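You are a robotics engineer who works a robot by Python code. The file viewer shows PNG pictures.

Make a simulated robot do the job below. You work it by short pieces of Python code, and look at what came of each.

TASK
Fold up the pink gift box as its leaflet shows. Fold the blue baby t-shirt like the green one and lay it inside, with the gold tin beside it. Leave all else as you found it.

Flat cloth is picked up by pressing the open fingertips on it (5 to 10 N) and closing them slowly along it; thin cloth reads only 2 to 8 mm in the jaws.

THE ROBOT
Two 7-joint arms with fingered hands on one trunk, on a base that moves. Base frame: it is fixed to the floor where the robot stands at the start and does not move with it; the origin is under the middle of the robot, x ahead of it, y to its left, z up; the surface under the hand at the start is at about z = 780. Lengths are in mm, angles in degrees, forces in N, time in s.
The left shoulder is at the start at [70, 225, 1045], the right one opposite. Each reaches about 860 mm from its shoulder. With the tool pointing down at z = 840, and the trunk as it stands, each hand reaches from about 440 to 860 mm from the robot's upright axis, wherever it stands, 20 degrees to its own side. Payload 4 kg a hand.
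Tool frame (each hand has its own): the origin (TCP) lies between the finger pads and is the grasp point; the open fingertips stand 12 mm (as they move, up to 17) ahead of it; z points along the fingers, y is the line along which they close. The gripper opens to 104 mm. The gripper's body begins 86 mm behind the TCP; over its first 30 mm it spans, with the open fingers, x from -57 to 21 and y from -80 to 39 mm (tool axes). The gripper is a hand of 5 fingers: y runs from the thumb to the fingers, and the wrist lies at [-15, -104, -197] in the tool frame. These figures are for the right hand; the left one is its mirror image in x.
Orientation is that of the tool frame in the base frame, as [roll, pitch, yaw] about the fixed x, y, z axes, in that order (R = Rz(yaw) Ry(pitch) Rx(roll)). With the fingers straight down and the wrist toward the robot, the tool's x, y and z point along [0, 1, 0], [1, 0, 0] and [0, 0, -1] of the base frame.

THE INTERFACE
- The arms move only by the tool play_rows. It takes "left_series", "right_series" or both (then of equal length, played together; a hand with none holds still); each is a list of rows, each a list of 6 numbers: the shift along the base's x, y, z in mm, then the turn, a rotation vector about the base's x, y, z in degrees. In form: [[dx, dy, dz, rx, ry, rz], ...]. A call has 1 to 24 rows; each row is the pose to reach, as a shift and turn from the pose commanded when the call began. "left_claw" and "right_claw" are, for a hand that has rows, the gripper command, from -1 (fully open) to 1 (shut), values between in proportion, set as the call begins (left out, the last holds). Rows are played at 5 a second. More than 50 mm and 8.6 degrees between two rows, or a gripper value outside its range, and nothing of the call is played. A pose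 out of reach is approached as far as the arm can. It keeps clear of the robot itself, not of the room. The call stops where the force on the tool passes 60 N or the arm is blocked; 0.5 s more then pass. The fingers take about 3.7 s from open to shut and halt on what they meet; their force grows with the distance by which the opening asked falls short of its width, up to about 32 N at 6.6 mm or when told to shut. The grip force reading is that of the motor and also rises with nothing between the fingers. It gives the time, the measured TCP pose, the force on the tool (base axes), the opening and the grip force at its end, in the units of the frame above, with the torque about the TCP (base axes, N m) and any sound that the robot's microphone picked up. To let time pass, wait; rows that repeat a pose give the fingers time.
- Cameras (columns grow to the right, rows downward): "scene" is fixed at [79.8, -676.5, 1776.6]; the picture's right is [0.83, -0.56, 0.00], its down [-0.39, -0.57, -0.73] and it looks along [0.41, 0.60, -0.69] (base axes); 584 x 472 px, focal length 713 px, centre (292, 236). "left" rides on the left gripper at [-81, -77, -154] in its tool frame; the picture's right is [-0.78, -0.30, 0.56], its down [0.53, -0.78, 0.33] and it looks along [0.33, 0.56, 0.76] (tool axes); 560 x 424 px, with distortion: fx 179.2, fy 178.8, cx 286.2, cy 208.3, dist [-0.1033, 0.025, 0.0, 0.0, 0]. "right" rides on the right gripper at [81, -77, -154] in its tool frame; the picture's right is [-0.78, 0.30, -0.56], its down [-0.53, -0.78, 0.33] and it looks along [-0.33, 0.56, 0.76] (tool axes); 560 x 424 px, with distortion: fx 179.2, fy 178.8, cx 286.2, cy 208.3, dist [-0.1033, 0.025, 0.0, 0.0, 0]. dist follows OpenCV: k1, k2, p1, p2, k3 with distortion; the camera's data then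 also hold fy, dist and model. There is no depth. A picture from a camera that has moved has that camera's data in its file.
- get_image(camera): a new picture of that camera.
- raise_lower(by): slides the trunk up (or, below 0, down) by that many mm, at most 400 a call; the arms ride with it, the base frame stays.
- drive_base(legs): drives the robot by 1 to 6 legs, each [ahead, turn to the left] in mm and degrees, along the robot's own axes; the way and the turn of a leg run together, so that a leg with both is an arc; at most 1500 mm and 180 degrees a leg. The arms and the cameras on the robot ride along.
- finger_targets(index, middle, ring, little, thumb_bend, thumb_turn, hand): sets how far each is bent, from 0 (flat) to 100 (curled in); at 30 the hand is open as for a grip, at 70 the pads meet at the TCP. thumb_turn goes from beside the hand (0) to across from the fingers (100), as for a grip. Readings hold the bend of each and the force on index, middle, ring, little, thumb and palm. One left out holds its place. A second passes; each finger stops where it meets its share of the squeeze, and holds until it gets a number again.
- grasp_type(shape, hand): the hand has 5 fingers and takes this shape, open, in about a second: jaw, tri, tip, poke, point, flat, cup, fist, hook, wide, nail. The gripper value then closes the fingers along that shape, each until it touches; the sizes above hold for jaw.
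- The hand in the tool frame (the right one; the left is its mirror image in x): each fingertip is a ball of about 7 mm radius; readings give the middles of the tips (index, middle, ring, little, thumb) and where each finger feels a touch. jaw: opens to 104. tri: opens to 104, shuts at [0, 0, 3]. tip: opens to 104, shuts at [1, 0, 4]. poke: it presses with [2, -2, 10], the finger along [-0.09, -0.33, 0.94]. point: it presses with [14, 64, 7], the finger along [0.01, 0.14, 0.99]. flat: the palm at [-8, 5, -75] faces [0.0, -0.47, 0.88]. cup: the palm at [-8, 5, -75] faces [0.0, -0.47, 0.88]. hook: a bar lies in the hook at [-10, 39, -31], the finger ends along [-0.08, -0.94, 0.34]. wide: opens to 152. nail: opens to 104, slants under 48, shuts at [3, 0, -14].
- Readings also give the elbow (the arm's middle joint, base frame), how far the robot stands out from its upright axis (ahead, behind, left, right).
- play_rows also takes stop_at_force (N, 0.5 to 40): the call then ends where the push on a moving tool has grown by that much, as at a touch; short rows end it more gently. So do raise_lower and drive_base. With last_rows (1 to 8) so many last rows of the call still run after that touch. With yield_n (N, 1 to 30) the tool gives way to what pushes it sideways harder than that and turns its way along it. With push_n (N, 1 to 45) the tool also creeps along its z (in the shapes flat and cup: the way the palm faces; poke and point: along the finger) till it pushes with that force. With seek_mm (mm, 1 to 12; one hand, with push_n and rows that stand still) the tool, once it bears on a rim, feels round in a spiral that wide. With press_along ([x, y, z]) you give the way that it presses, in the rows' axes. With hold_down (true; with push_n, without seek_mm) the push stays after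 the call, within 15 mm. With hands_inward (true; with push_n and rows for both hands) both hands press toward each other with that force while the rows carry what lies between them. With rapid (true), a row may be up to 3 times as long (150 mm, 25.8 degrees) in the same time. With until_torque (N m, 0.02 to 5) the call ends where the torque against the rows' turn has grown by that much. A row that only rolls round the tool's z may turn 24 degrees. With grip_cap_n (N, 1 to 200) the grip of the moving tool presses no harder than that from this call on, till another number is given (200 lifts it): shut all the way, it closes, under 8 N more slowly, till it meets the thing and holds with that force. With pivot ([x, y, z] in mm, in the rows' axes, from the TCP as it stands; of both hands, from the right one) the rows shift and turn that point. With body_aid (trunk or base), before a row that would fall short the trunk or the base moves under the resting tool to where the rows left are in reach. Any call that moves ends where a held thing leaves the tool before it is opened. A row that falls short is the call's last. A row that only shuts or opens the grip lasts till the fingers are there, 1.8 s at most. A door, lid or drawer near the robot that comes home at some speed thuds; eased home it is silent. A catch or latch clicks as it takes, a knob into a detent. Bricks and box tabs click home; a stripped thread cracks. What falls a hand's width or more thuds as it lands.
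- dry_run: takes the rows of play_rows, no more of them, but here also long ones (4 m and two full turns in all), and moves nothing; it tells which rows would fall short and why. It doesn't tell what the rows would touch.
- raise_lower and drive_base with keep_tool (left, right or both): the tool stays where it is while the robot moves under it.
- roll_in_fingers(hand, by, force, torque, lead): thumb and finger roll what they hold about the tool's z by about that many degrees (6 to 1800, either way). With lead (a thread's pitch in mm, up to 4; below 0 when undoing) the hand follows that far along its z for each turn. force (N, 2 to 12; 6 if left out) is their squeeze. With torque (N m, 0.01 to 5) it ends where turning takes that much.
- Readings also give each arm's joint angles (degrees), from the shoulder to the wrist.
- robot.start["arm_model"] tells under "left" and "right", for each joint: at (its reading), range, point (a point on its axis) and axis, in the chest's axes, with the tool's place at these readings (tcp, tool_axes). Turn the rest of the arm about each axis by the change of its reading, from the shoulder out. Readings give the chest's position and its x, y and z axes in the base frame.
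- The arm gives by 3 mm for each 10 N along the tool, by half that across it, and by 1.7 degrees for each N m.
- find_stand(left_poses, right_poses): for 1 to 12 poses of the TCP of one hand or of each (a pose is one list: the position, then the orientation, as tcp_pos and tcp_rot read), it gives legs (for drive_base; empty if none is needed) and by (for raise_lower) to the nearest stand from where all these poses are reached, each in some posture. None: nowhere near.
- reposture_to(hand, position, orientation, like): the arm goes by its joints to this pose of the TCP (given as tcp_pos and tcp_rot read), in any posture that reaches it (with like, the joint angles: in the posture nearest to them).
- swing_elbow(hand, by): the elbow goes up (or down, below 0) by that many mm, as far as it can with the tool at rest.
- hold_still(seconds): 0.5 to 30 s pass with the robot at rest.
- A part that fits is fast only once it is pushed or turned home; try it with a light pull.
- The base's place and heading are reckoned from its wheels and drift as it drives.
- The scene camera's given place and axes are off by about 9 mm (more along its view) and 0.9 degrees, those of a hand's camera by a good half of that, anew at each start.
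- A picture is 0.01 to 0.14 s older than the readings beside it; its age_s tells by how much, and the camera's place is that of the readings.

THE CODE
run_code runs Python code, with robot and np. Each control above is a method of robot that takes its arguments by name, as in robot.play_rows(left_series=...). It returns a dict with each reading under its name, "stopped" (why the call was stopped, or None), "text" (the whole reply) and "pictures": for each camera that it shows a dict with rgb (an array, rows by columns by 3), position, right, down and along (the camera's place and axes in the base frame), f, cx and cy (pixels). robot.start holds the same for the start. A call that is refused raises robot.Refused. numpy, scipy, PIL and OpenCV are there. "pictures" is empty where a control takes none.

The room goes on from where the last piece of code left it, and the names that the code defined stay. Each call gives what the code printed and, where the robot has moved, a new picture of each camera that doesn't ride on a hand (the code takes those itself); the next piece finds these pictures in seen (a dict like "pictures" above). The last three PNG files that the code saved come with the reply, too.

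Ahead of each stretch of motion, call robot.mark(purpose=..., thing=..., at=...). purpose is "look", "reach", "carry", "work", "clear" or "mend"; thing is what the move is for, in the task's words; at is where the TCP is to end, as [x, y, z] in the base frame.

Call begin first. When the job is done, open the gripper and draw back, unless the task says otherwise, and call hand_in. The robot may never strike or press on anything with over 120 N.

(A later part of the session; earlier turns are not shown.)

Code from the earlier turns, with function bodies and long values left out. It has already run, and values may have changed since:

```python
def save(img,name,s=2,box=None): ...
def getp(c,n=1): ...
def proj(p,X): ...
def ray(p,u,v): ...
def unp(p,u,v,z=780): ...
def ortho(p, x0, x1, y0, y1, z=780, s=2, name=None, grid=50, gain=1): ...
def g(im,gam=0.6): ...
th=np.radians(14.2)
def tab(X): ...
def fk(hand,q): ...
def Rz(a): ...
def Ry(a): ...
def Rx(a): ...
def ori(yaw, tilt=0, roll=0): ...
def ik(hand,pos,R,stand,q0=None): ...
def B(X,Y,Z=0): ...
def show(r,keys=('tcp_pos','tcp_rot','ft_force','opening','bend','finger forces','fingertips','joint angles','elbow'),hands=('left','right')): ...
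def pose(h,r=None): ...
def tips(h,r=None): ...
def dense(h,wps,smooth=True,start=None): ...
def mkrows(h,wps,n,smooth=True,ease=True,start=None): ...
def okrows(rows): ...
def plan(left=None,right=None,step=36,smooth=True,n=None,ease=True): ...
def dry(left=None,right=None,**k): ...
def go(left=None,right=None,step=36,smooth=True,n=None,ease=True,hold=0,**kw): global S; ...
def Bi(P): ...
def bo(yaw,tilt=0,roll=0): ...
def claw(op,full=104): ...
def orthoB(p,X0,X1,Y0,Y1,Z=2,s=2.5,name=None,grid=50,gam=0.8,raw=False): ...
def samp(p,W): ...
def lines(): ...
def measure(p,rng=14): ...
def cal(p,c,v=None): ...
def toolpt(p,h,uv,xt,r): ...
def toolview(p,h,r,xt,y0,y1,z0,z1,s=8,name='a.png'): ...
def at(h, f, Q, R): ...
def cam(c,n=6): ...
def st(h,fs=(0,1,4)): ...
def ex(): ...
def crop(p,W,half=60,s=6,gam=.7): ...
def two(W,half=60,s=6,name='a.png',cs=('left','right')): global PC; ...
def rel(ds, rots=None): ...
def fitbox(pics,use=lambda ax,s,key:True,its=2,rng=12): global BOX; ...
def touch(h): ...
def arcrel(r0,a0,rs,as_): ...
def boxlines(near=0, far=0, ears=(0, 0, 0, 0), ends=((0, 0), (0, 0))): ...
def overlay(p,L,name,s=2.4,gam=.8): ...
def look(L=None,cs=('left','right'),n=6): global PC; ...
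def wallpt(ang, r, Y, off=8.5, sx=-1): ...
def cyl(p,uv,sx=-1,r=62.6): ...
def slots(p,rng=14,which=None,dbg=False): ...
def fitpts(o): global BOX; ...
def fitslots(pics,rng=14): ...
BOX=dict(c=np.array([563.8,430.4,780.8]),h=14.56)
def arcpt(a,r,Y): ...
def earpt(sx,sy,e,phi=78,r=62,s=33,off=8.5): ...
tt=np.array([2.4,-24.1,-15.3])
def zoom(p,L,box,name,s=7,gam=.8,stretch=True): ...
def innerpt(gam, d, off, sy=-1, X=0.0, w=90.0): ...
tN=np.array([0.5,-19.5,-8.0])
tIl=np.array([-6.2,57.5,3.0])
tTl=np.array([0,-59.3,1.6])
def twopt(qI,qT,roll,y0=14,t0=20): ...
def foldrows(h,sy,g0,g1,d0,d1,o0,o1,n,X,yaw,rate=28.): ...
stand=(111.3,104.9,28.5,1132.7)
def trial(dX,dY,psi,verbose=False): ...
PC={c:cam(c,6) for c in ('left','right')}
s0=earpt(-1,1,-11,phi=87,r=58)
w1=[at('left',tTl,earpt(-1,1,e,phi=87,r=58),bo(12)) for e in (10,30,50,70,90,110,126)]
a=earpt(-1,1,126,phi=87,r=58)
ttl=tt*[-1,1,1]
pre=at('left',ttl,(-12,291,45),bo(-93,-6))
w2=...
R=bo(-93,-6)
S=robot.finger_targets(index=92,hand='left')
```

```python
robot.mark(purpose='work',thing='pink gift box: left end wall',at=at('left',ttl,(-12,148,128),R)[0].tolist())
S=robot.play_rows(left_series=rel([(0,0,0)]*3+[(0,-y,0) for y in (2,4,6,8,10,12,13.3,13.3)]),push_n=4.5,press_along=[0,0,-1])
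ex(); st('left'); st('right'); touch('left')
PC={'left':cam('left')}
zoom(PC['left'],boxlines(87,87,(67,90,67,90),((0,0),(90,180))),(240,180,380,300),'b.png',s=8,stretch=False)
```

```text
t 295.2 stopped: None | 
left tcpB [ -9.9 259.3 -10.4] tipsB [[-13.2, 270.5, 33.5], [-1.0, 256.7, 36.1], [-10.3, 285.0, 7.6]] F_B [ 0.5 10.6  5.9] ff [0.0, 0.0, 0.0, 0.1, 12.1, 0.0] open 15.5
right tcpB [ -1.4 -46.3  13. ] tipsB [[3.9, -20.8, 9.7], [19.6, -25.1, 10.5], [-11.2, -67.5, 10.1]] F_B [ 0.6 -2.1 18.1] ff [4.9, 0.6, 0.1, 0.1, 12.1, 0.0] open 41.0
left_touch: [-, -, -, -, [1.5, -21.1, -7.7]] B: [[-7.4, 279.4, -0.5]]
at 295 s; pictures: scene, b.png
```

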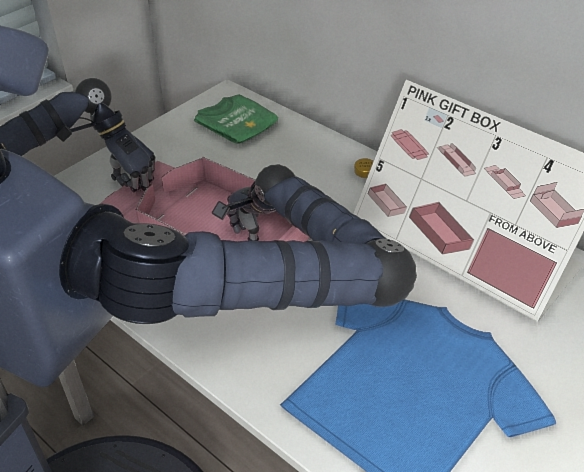

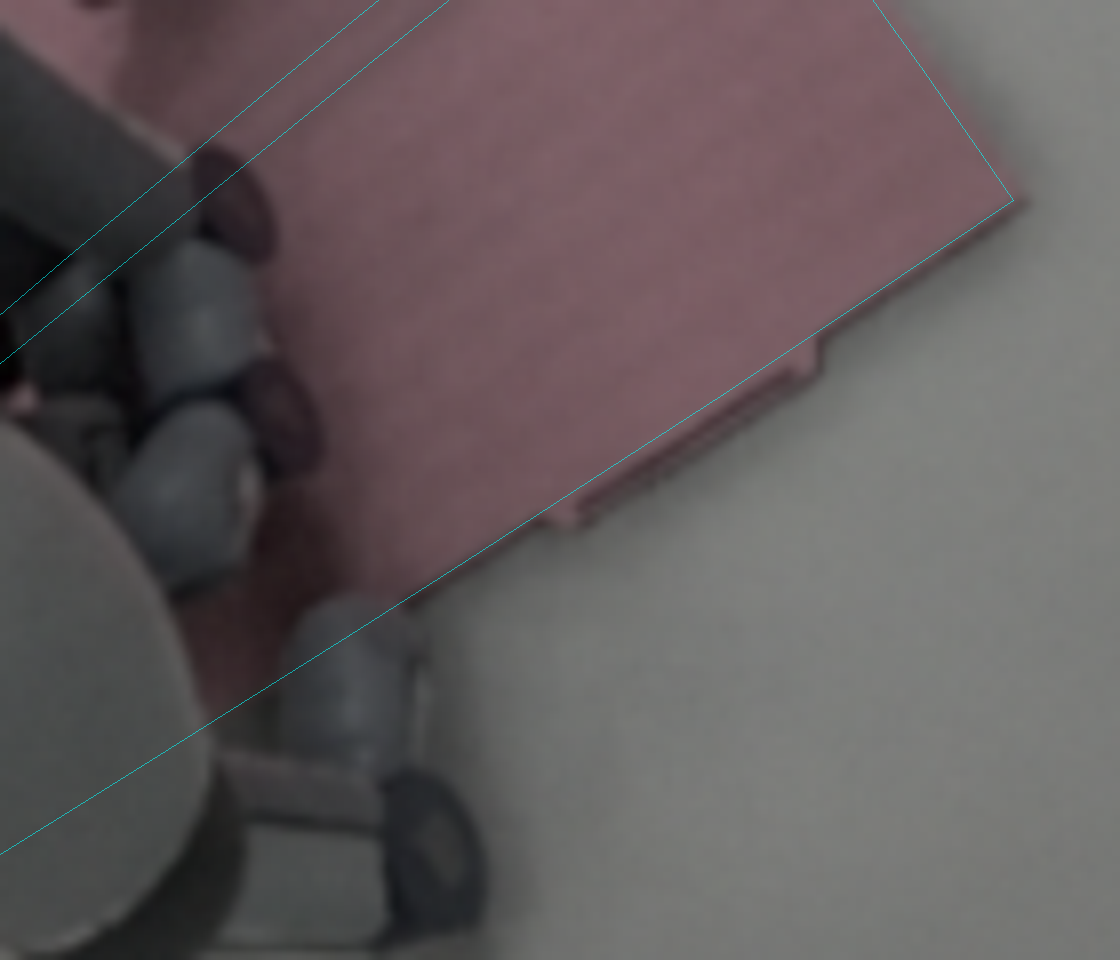

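```python
S=robot.play_rows(left_series=rel([(0,0,2),(0,0,5),(0,-.2,9),(0,-.5,14)]))
ex(); st('left'); touch('left')
Fy=(np.array(S['left_ft_force'])@Rz(BOX['h']))[1]
if Fy>4:
    as_=[10,15,21,27,34,41,48,55,62,69,76,82,87,90,92]; rs=np.linspace(124.8,126.8,len(as_))
    d=arcrel(124.6,5.6,rs,as_)
    S=robot.play_rows(left_series=rel([(0,-a,b) for a,b in d]))
    ex(); st('left'); touch('left'); st('right')
look(boxlines(87,87,(90,90,90,90),((90,0),(90,180))))
```

```text
t 296.4 stopped: None | 
left tcpB [ -9.9 257.2   1. ] tipsB [[-13.1, 268.5, 44.9], [-0.9, 254.7, 47.5], [-11.0, 283.2, 16.7]] F_B [ 0.   6.  -2.9] ff [0.0, 0.0, 0.0, 0.0, 4.2, 0.1] open 18.0
left_touch: [-, -, -, -, [0.4, -21.7, -5.2]] B: [[-8.4, 278.2, 8.4]]
  t 299.9 stopped: None | 
left tcpB [-10.5 126.4 115.8] tipsB [[-13.7, 137.7, 159.7], [-1.6, 123.9, 162.3], [-11.1, 151.9, 129.7]] F_B [ 0.1  1.6 -0.6] ff [0.0, 0.0, 0.0, 0.0, 0.0, 0.1] open 18.8
right tcpB [ -1.4 -46.5  13. ] tipsB [[3.9, -21.1, 9.8], [19.7, -25.3, 10.5], [-11.2, -67.7, 10.1]] F_B [-0.  -1.5 18.5] ff [4.9, 0.5, 0.0, 0.0, 12.6, 0.0] open 41.0
at 300 s; pictures: scene, a.png, b.png
```

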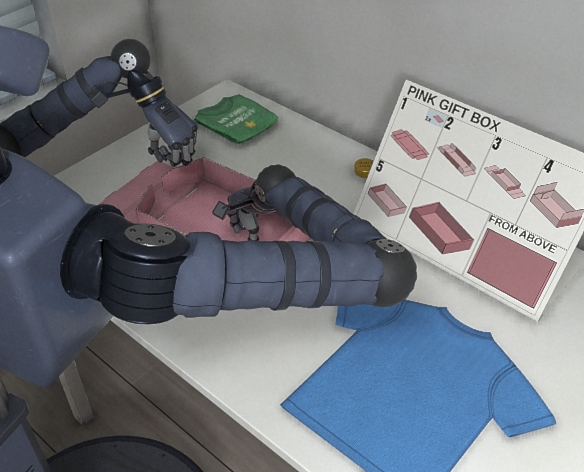

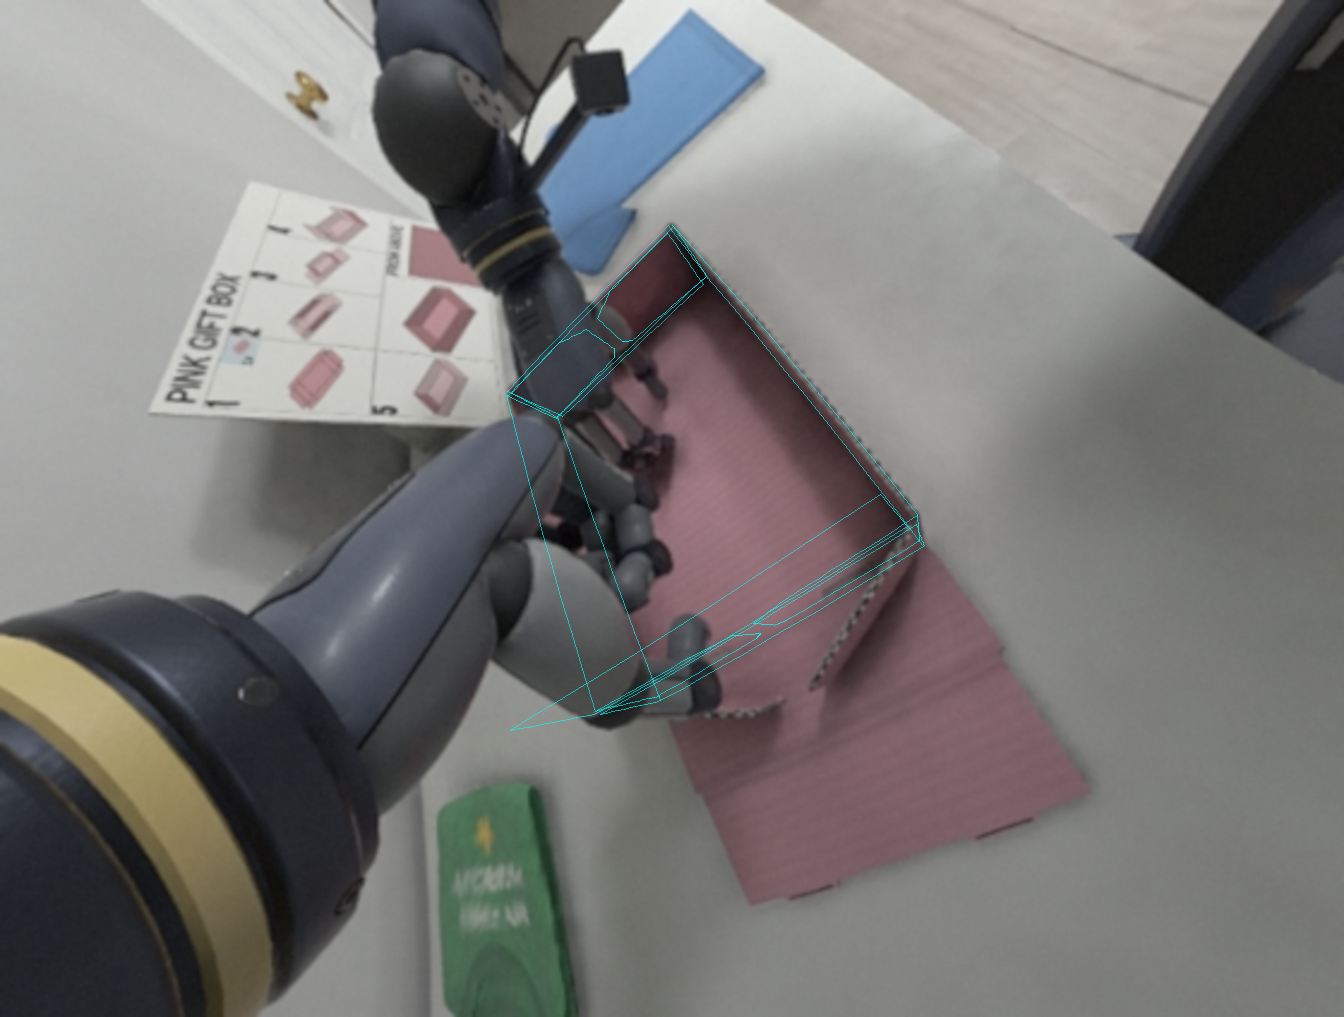

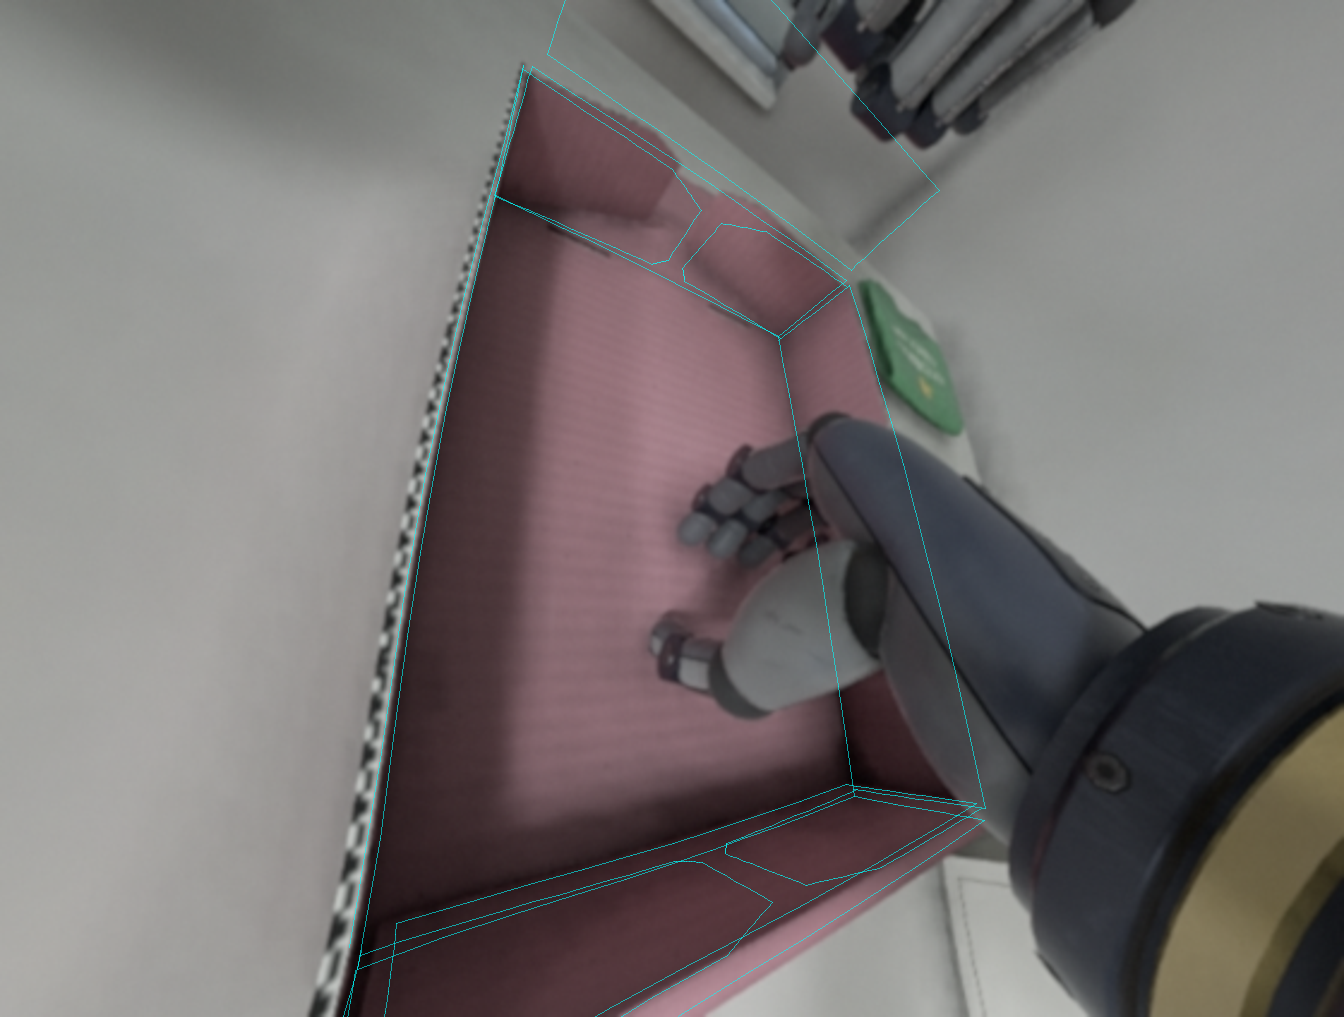

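```python
p=PC['left']
for (u,v) in [(1089,791),(751,904),(1003,650),(1000,657),(696,792)]:
    d=ray(p,u/2.4,v/2.4); d=np.array(d); 
    o=Bi(p['position']); db=d@Rz(BOX['h'])
    print((u,v),[ (z,(o+db*(z-o[2])/db[2]).round(1)[:2].tolist()) for z in (2,6,10,15,20)])
zoom(p,boxlines(87,87,(67,90,67,90),((0,0),(90,180))),(270,210,470,390),'a.png',s=6,stretch=False)
zoom(p,boxlines(87,87,(67,90,67,90),((5,0),(90,180))),(270,210,470,390),'b.png',s=6,stretch=False)
```

```text
(1089, 791) [(2, [-95.7, 279.2]), (6, [-95.6, 277.9]), (10, [-95.5, 276.6]), (15, [-95.4, 275.0]), (20, [-95.3, 273.3])]
(751, 904) [(2, [93.6, 278.0]), (6, [90.8, 276.7]), (10, [88.1, 275.4]), (15, [84.7, 273.8]), (20, [81.3, 272.1])]
(1003, 650) [(2, [-102.4, 213.3]), (6, [-102.2, 212.9]), (10, [-102.0, 212.6]), (15, [-101.7, 212.2]), (20, [-101.5, 211.7])]
(1000, 657) [(2, [-99.2, 215.4]), (6, [-99.0, 215.1]), (10, [-98.9, 214.7]), (15, [-98.7, 214.2]), (20, [-98.5, 213.8])]
(696, 792) [(2, [100.9, 210.9]), (6, [98.1, 210.6]), (10, [95.3, 210.2]), (15, [91.7, 209.9]), (20, [88.2, 209.5])]
at 300 s; pictures: a.png, b.png
```

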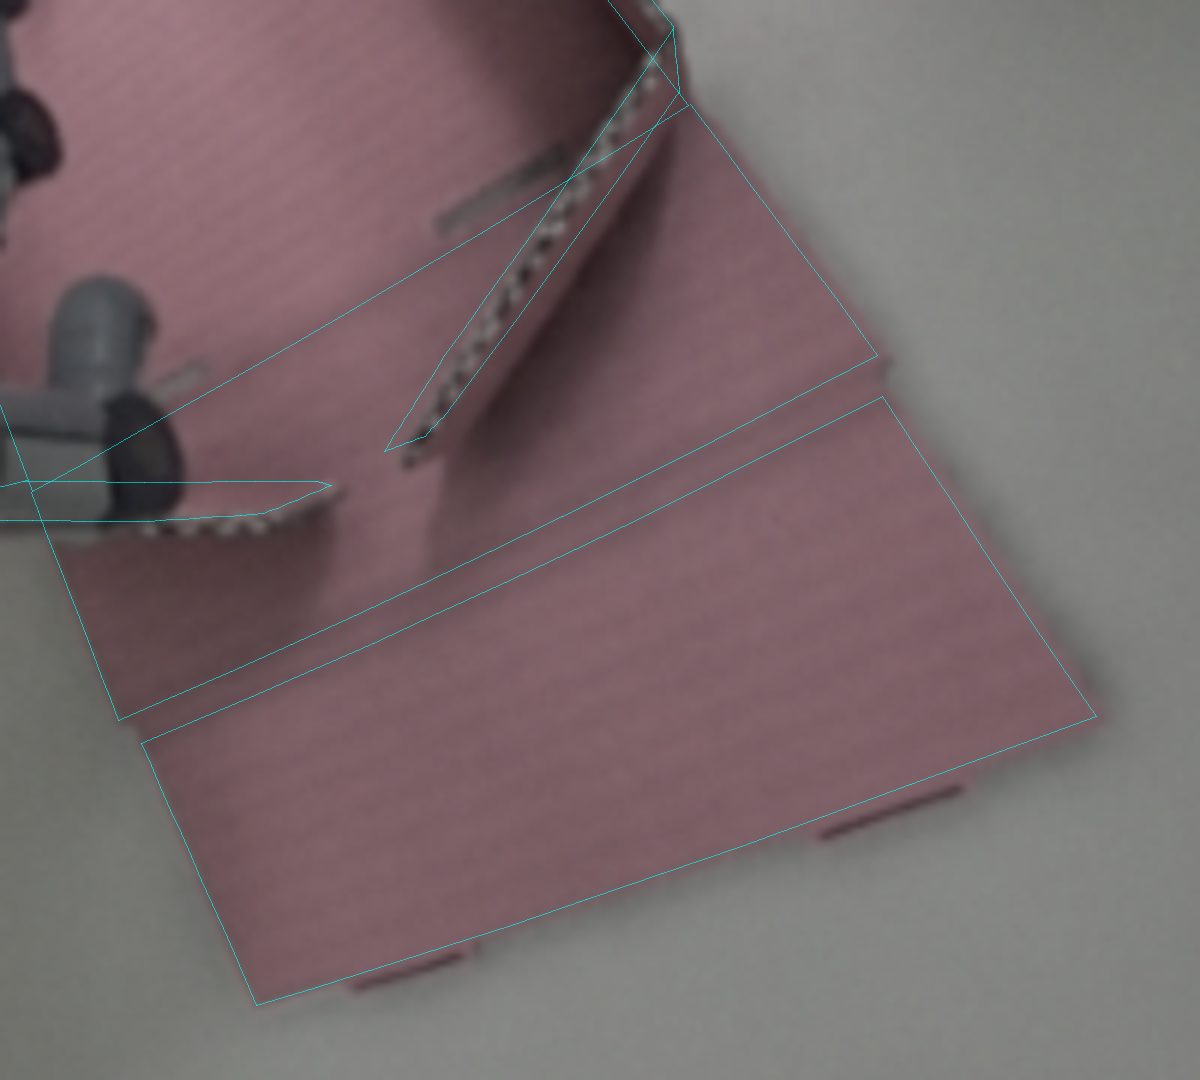

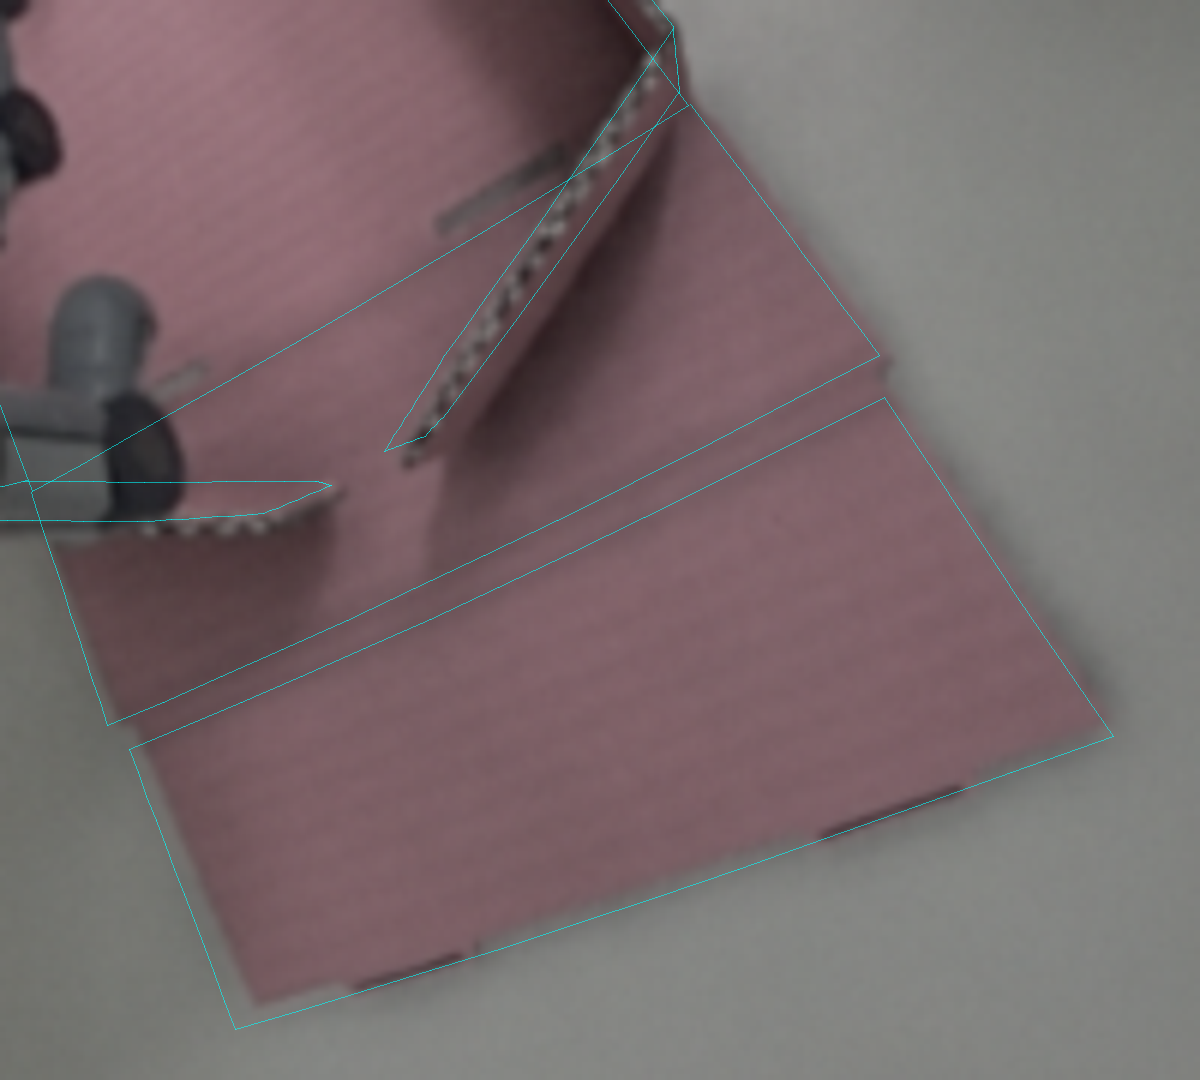

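```python
t2=np.array(S['left_fingertips'][4]); print(t2)
R=bo(-93,-6)
robot.mark(purpose='mend',thing='pink gift box: left end flap',at=at('left',t2,(-12,291,12),R)[0].tolist())
go(left=[at('left',t2,(-12,225,105),R),at('left',t2,(-12,280,50),R),at('left',t2,(-12,291,22),R),at('left',t2,(-12,291,11),R)],step=26); ex(); st('left')
y0=Bi(tips('left'))[4][1]; s=y0-277.7
S=robot.play_rows(left_series=rel([(0,0,0)]*2+[(0,-y,0) for y in np.r_[np.linspace(2,s,6),s]]),push_n=4.5,press_along=[0,0,-1])
ex(); st('left'); touch('left'); print(S['left_fingertips'][4])
Fy=(np.array(S['left_ft_force'])@Rz(BOX['h']))[1]
if Fy>7:
    robot.mark(purpose='work',thing='pink gift box: left end wall',at=at('left',t2,(-12,250,72),R)[0].tolist())
    as_=[0.3,2,4.5,8,12,17,22,27,32]; rs=[123.4,122.6,121.6,120.6,119.6,118.8,118.2,118,118]
    d=arcrel(123.8,-0.8,rs,as_)
    S=robot.play_rows(left_series=rel([(0,-a,b) for a,b in d]))
    ex(); st('left'); touch('left'); st('right')
look(boxlines(87,87,(67,90,67,90),((25,20),(90,180))))
```

```text
[ -1.9 -26.8 -11.2]
  t 301.9 stopped: None | 
left tcpB [-11.9 265.5  -3. ] tipsB [[-14.8, 276.8, 40.9], [-2.5, 263.1, 43.4], [-12.6, 291.1, 10.9]] F_B [0.9 0.6 1.3] ff [0.0, 0.0, 0.1, 0.1, 0.1, 0.1] open 18.8
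  t 303.8 stopped: None | 
left tcpB [-11.  256.5  -6.1] tipsB [[-14.0, 267.6, 37.8], [-1.7, 253.9, 40.3], [-13.1, 283.1, 7.8]] F_B [ 0.9 10.6  5.1] ff [0.1, 0.0, 0.0, 0.0, 10.3, 0.0] open 19.2
left_touch: [-, -, -, -, [-0.6, -23.3, -4.2]] B: [[-10.6, 279.2, 0.6]]
[-3.3, -27.8, -11.0]
  t 306.1 stopped: None | 
left tcpB [-11.5 228.4  55.1] tipsB [[-14.4, 239.5, 99.0], [-2.2, 225.7, 101.5], [-12.3, 257.2, 67.5]] F_B [ 1.   1.  -1.5] ff [0.0, 0.1, 0.0, 0.1, 0.0, 0.0] open 22.5
right tcpB [ -1.5 -46.6  13.1] tipsB [[3.8, -21.2, 9.9], [19.6, -25.4, 10.6], [-11.3, -67.8, 10.2]] F_B [-0.  -1.7 18.5] ff [5.4, 0.4, 0.1, 0.0, 12.2, 0.0] open 41.0
at 306 s; pictures: scene, a.png, b.png
```

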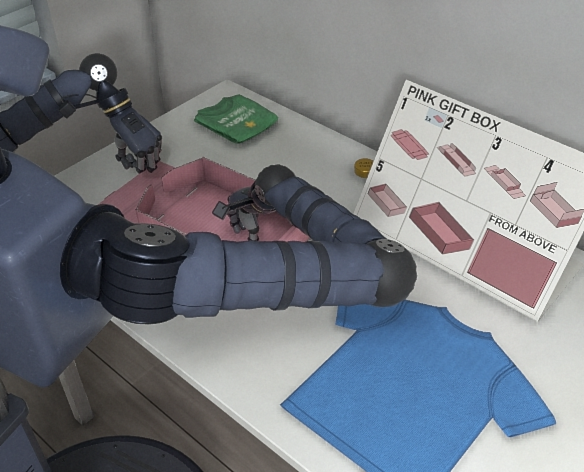

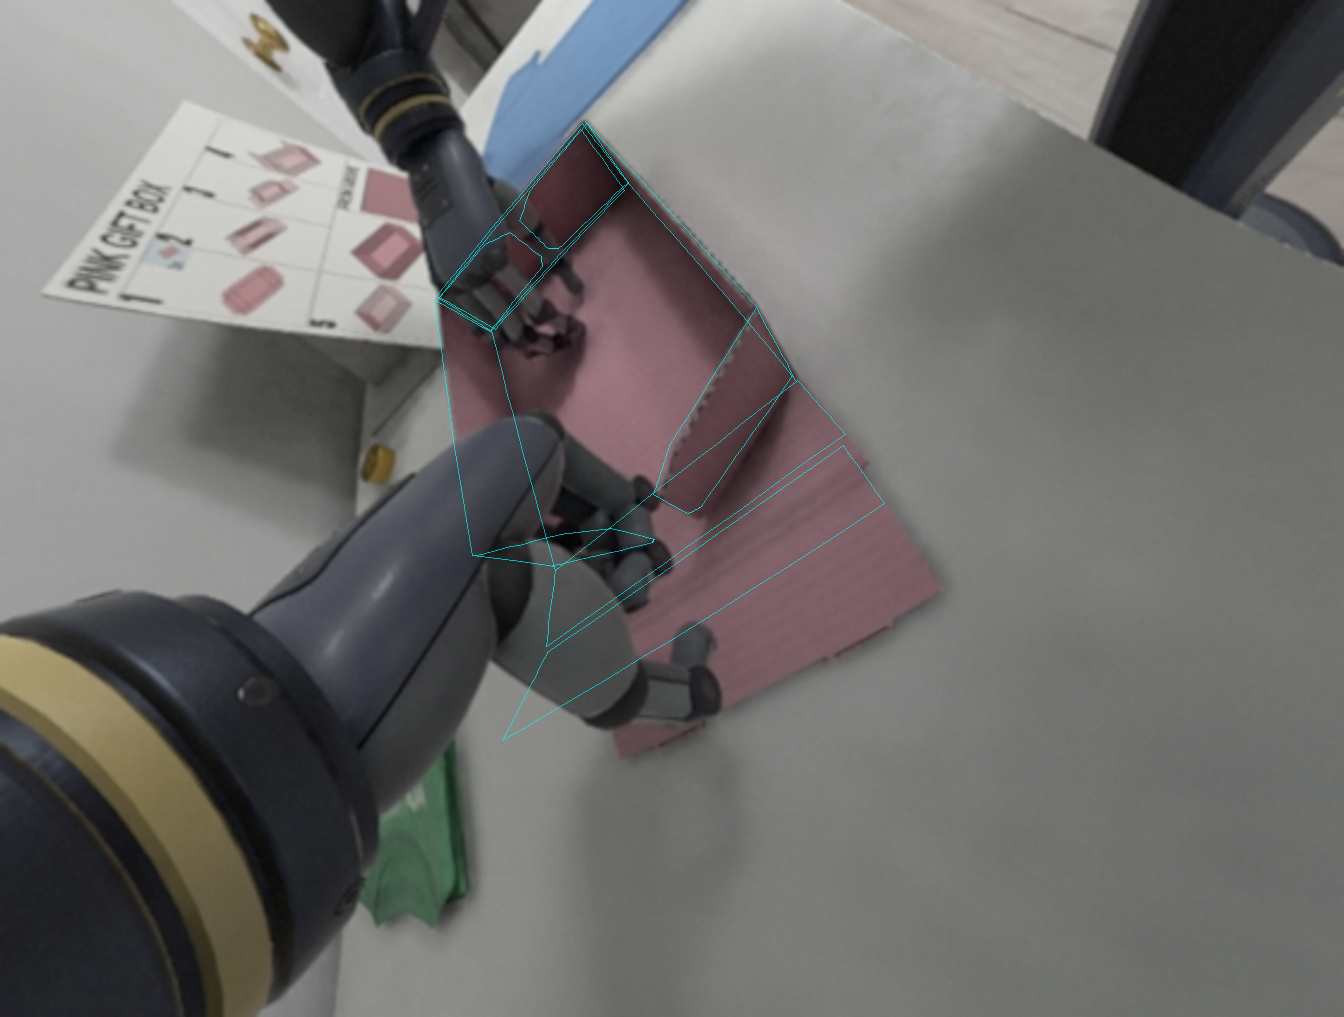

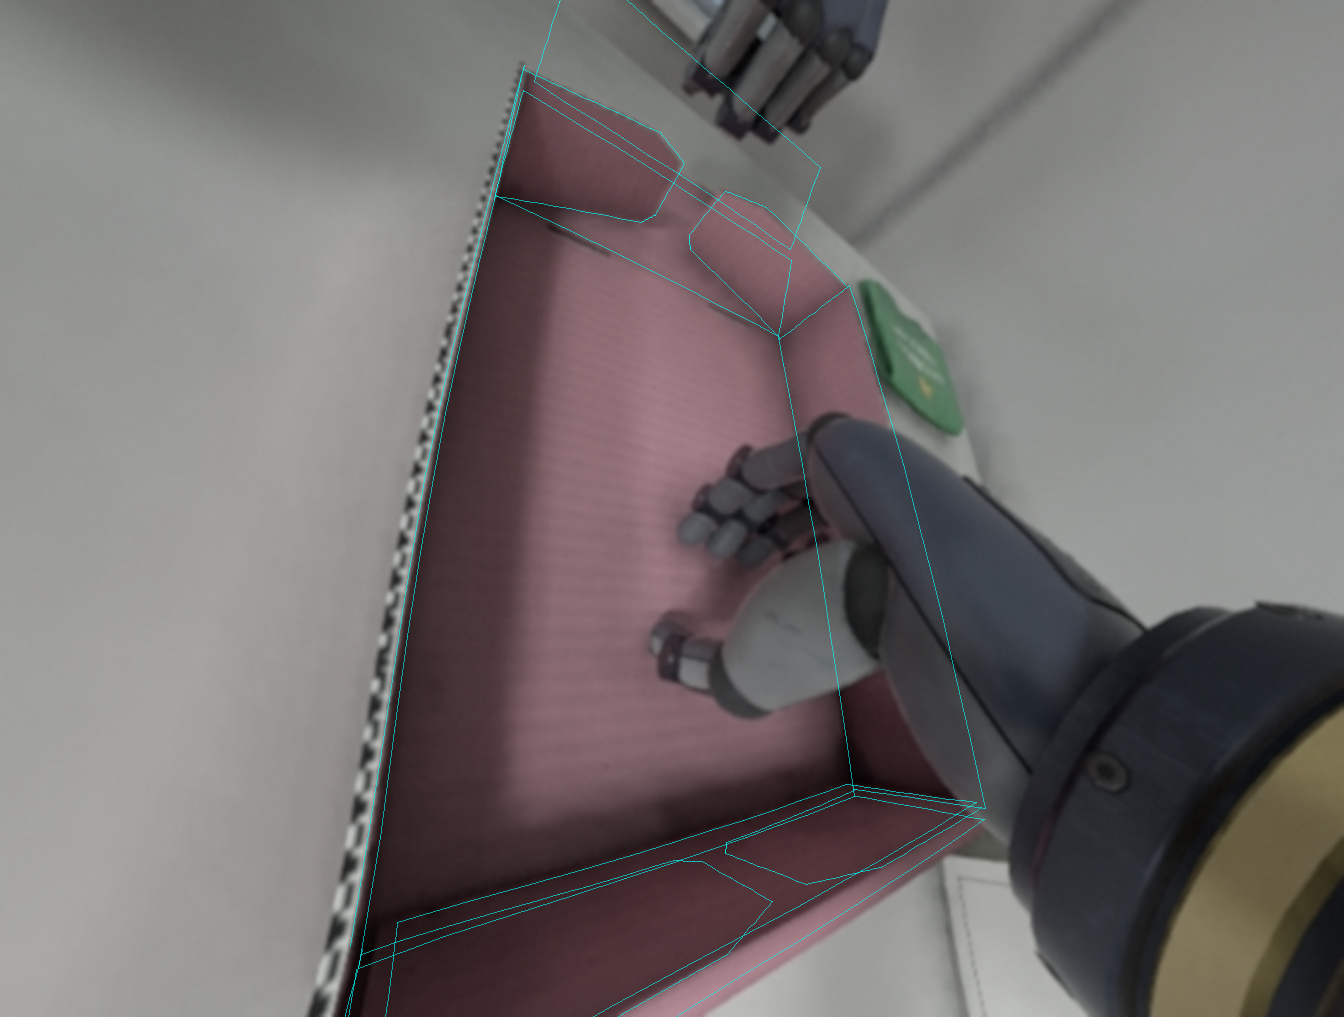

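```python
Ps=cam('scene')
orthoB(PC['right'],-350,450,100,600,Z=-0.5,s=1.2,name='a.png')
orthoB(Ps,-350,450,100,600,Z=-0.5,s=1.2,name='b.png')
orthoB(PC['left'],-350,450,100,600,Z=-0.5,s=1.2,name='c.png')
print(BOX,tab(BOX['c']),tab(B(0,280)))
def untab(d,l,z=780): return np.array([d*np.cos(th)-l*np.sin(th),d*np.sin(th)+l*np.cos(th),z])
print([Bi(untab(d,545)).round() for d in (330,500,700,1000)])
```

```text
{'c': array([573.74417064, 287.90047439, 780.8       ]), 'h': np.float64(21.530314943449433)} [627. 138. 781.] [591. 416. 781.]
[array([-243.,  441.,   -1.]), array([-74., 419.,  -1.]), array([124., 394.,  -1.]), array([422., 356.,  -1.])]
at 306 s; pictures: a.png, b.png, c.png
```

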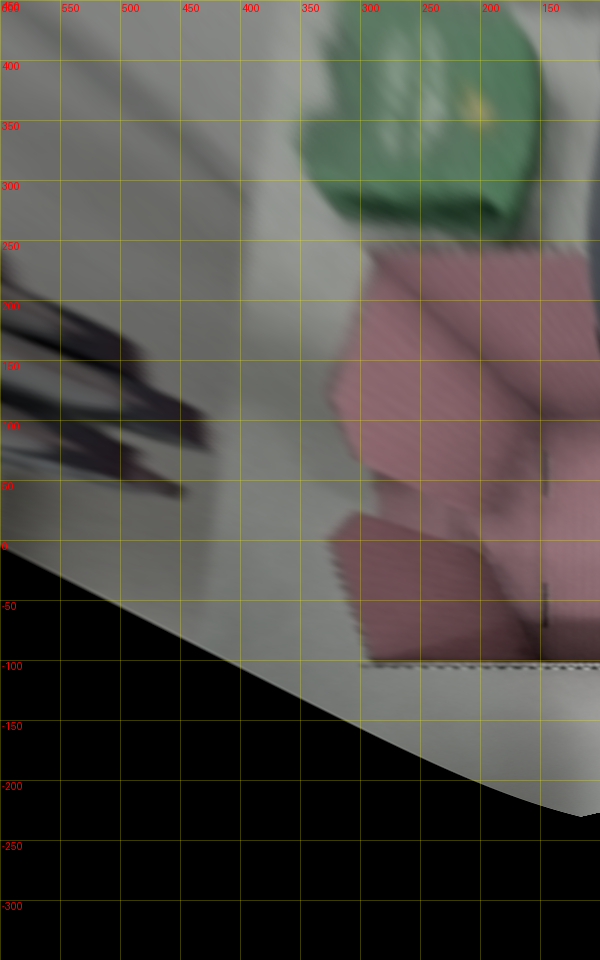

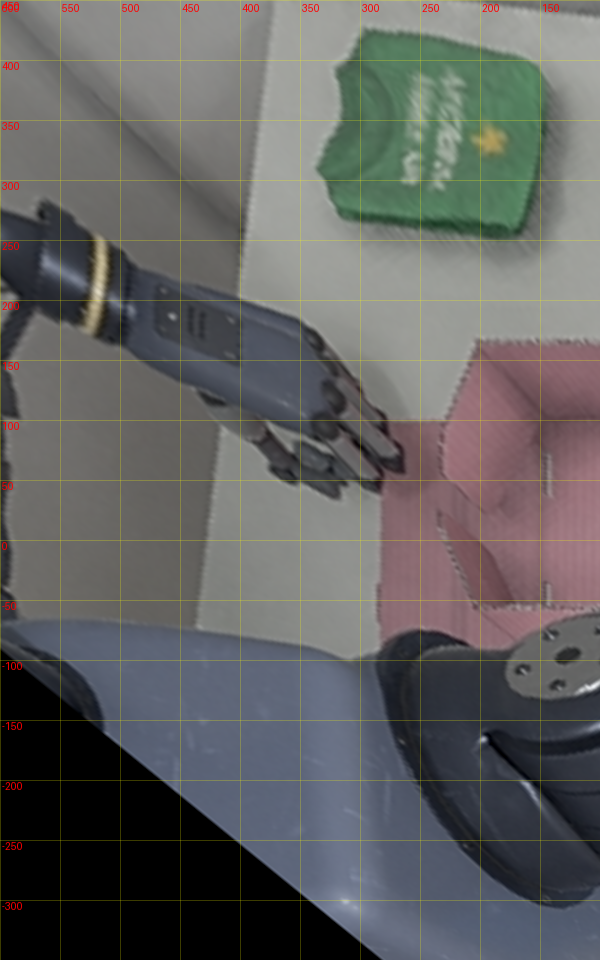

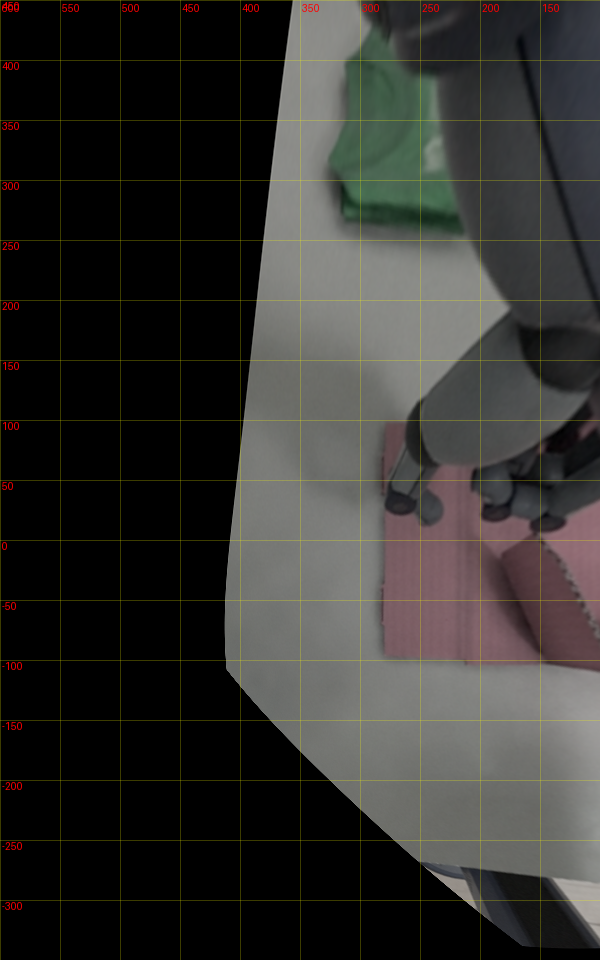

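```python
print(trial(-70,180,0,verbose=True))
old=dict(BOX); pr,Rr=pose('right'); qB=Bi(pr)
BOX['c']=B(-70,180,0)
q=np.array(S['left_joint angles'])
for tl in (0,10,15,20):
    p,R_=at('left',ttl,(-12,292,-5),bo(-85,tl)); e,q1,pts=ik('left',p,R_,stand,q); print(tl,e.round(1),q1.round(),tab(pts[3]),tab(pts[5]),np.linalg.norm(pts[5]-pts[1]).round())
e,q1,pts=ik('right',B(*qB),Rr,stand,np.array(S['right_joint angles'])); print(e,q1.round(),tab(pts[3]),tab(pts[5]))
print(tab(B(-101,-148)),tab(B(-101,280)),tab(B(-101,148)))
BOX.update(old)
print(S['text'])
```

```text
earN 0.0 [ -2.  22.  20. 128.  36. -94. -11.] [121. 435. 828.] [-394.  179.   47.]
earN2 0.0 [  8.  14.   2. 128.  20. -98.  -2.] [188. 402. 818.] [-332.  137.   37.]
earF 0.0 [ 15.  21.  12. 110.  31. -91. -13.] [209. 453. 842.] [-305.  185.   61.]
earF2 0.0 [  7.  15.   5. 128.  23. -98.  -3.] [183. 408. 819.] [-336.  144.   39.]
scoop 0.0 [  24.   40.   -1.   81.   70. -112.  -94.] [210. 544. 909.] [-292.  275.  128.]
arc45 0.0 [  28.   45.   -8.   95.   83. -112.  -76.] [215. 565. 935.] [-284.  296.  154.]
arc90 0.0 [  34.   40.  -14.  106.   85. -112.  -59.] [248. 550. 930.] [-253.  276.  149.]
pinch 0.0 [  22.   40.  -10.   99.   83. -103.  -71.] [204. 542. 905.] [-298.  274.  124.]
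pinch+ 0.0 [  20.   38.   -5.   91.   92. -103.  -78.] [199. 534. 896.] [-304.  267.  115.]
pinch- 0.0 [  24.   40.  -13.  102.   76. -104.  -67.] [211. 541. 906.] [-291.  273.  126.]
[('earN', np.float64(0.0), 16, 317), ('earN2', np.float64(0.0), 16, 317), ('earF', np.float64(0.0), 24, 401), ('earF2', np.float64(0.0), 16, 317), ('scoop', np.float64(0.0), 3, 511), ('arc45', np.float64(0.0), 3, 463), ('arc90', np.float64(0.0), 3, 418), ('pinch', np.float64(0.0), 12, 448), ('pinch+', np.float64(0.0), 12, 477), ('pinch-', np.float64(0.0), 11, 433)]
0 0.0 [ 27.  53. -22.  75.  93. -92. -90.] [188. 589. 961.] [485. 678. 958.] 531.0
10 0.0 [ 27.  51. -17.  68.  99. -97. -96.] [195. 581. 951.] [479. 708. 941.] 553.0
15 0.0 [  28.   49.  -15.   64.  101. -100.  -98.] [201. 577. 947.] [476. 722. 931.] 565.0
20 0.0 [  29.   48.  -13.   59.  103. -102. -101.] [208. 573. 944.] [473. 734. 919.] 577.0
0.0028162881179136963 [ 63.  21. -87. 107.  45. -58.  32.] [ 555. -153.  992.] [521. 156. 990.]
[453. 148. 781.] [399. 573. 781.] [415. 442. 781.]
time_s: 306.1
left_tcp_pos: [479.2, 496.1, 835.9]
left_tcp_rot: [-173.9, 0.2, 18.5]
left_ft_force: [0.6, 1.3, -1.5]
left_wrist_torque: [-0.32, 0.01, -0.04]
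left_opening: 22.5
left_finger_force: 0.0
left_shape: fingers
left_bend: [92.0, 93.0, 95.0, 96.0, 44.0, 100.0]
left_finger forces: [0.0, 0.1, 0.0, 0.1, 0.0, 0.0]
left_fingertips: [[-3.6, -15.6, -42.5], [9.3, -2.8, -46.4], [25.1, -7.3, -55.2], [36.4, -9.8, -62.1], [-2.3, -29.9, -9.3]]
left_joint angles: [46.3, 33.5, -37.7, 90.0, 80.7, -96.0, -60.2]
left_elbow: [173.0, 588.0, 949.0]
right_tcp_pos: [589.5, 244.0, 793.9]
right_tcp_rot: [179.4, 0.1, 176.7]
right_ft_force: [0.6, -1.6, 18.5]
right_still pressing with: 18
right_wrist_torque: [-0.08, 0.02, -0.07]
right_opening: 41.0
right_finger_force: 0.6
right_shape: jaw
right_bend: [57.0, 54.0, 53.0, 53.0, 55.0, 100.0]
right_finger forces: [5.4, 0.4, 0.1, 0.0, 12.2, 0.0]
right_fingertips: [[5.9, 25.3, 3.5], [-10.2, 28.1, 2.8], [-27.3, 29.7, 0.3], [-42.3, 31.9, -12.0], [0.0, -23.4, 2.7]]
right_touch: [[9.2, 25.6, 10.4], [-7.0, 27.7, 10.8], -, -, [4.1, -25.6, 10.9]]
right_joint angles: [67.5, 48.9, -87.9, 109.1, 68.4, -43.5, 4.3]
right_elbow: [578.0, -168.0, 1045.0]
left joints allow a turn about the tool's z of: [130.0, -130.0]
trunk travel left (down, up): [-628.0, 312.0]
robot x, y, heading: [111.3, 104.8, 28.4]
stands out: [600.0, 270.0, 480.0, 530.0]
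chest position: [108.3, 103.3, 1132.6]
chest axes: [[0.8811, 0.4729, 0.0015], [-0.4729, 0.8811, -0.0005], [-0.0016, -0.0003, 1.0]]
at 306 s; pictures: none, as the robot has not moved
```

```python
save(g(Ps['rgb'],.8),'a.png',6,(0,0,180,160)); save(g(PC['right']['rgb'],.8),'b.png',8,(260,0,400,110))
def tri(obs):
    A=np.zeros((3,3)); b=np.zeros(3)
    for p,u,v in obs:
        d=ray(p,u,v); M=np.eye(3)-np.outer(d,d); A+=M; b+=M@np.asarray(p['position'])
    X=np.linalg.solve(A,b); return X,[np.linalg.norm(np.cross(X-p['position'],ray(p,u,v))).round(1) for p,u,v in obs]
```

```text
at 306 s; pictures: a.png, b.png
```

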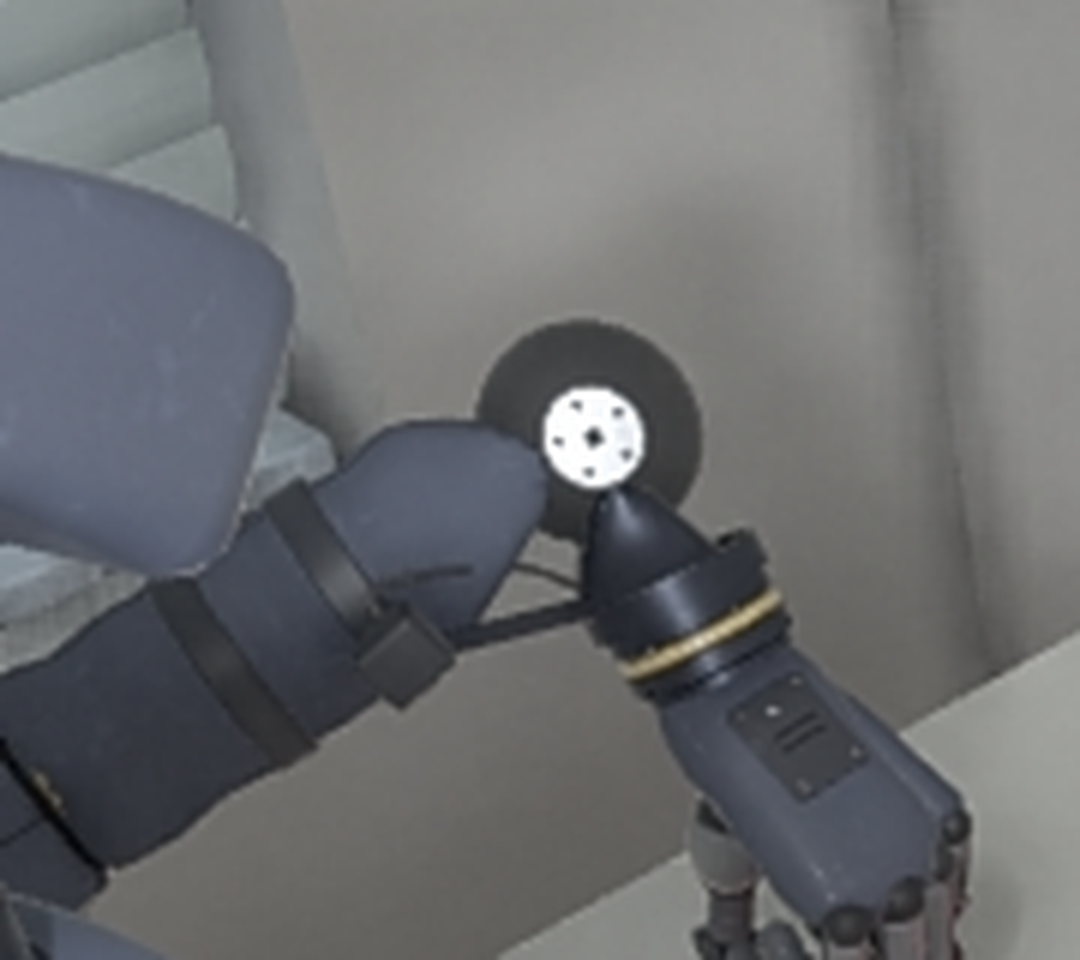

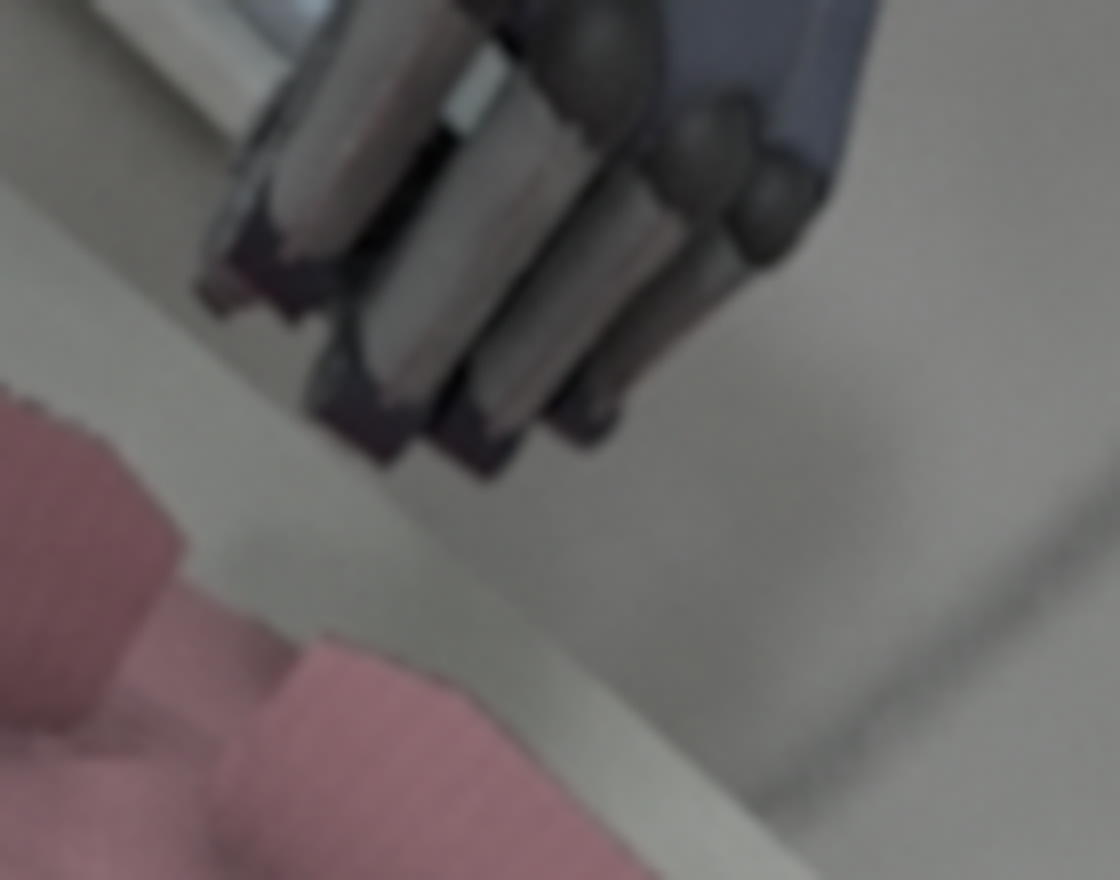

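```python
for a in [((73,86),(781/2.4,88/2.4)),((73,92),(770/2.4,107/2.4))]:
    X,e=tri([(Ps,*a[0]),(PC['right'],*a[1])]); print(tab(X),e)
```

```text
[747. 828. 792.] [np.float64(2.6), np.float64(2.6)]
[756. 852. 760.] [np.float64(3.2), np.float64(3.2)]
at 306 s; pictures: none, as the robot has not moved
```

```python
t2=np.array(S['left_fingertips'][4])
OLD=dict(BOX); NEW=dict(c=B(-70,180,0),h=BOX['h'])
Rh=bo(-82,15)
w=[at('left',t2,(-50,400,55),bo(-88,5)),at('left',t2,(-82,488,22),Rh)]
dry(left=w)
robot.mark(purpose='reach',thing='pink gift box: left end flap, at the table edge',at=w[-1][0].tolist())
go(left=w,step=26); ex(); st('left'); st('right')
PC={'left':cam('left')}
orthoB(PC['left'],-300,150,150,520,Z=-0.5,s=2.5,name='a.png',grid=25)
overlay(PC['left'],[], 'b.png')
```

```text
dry 7 every row is in reach
left fingertips at the last pose, as now bent (base frame): [[319.0, 706.0, 840.0], [336.0, 703.0, 846.0], [347.0, 717.0, 853.0], [355.0, 726.0, 859.0], [318.0, 712.0, 803.0]]
  t 308.6 stopped: None | 
left tcpB [-75.5 457.4  20.8] tipsB [[-82.8, 482.7, 57.9], [-68.4, 473.3, 64.9], [-82.3, 488.1, 22.1]] F_B [-0.5 -1.8 -0.3] ff [0.0, 0.1, 0.0, 0.0, 0.0, 0.0] open 22.5
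right tcpB [ -1.5 -46.6  13.1] tipsB [[3.8, -21.2, 9.9], [19.6, -25.4, 10.6], [-11.3, -67.8, 10.2]] F_B [-0.3 -1.2 18.7] ff [4.9, 0.3, 0.1, 0.0, 12.9, 0.0] open 41.0
at 309 s; pictures: scene, a.png, b.png
```

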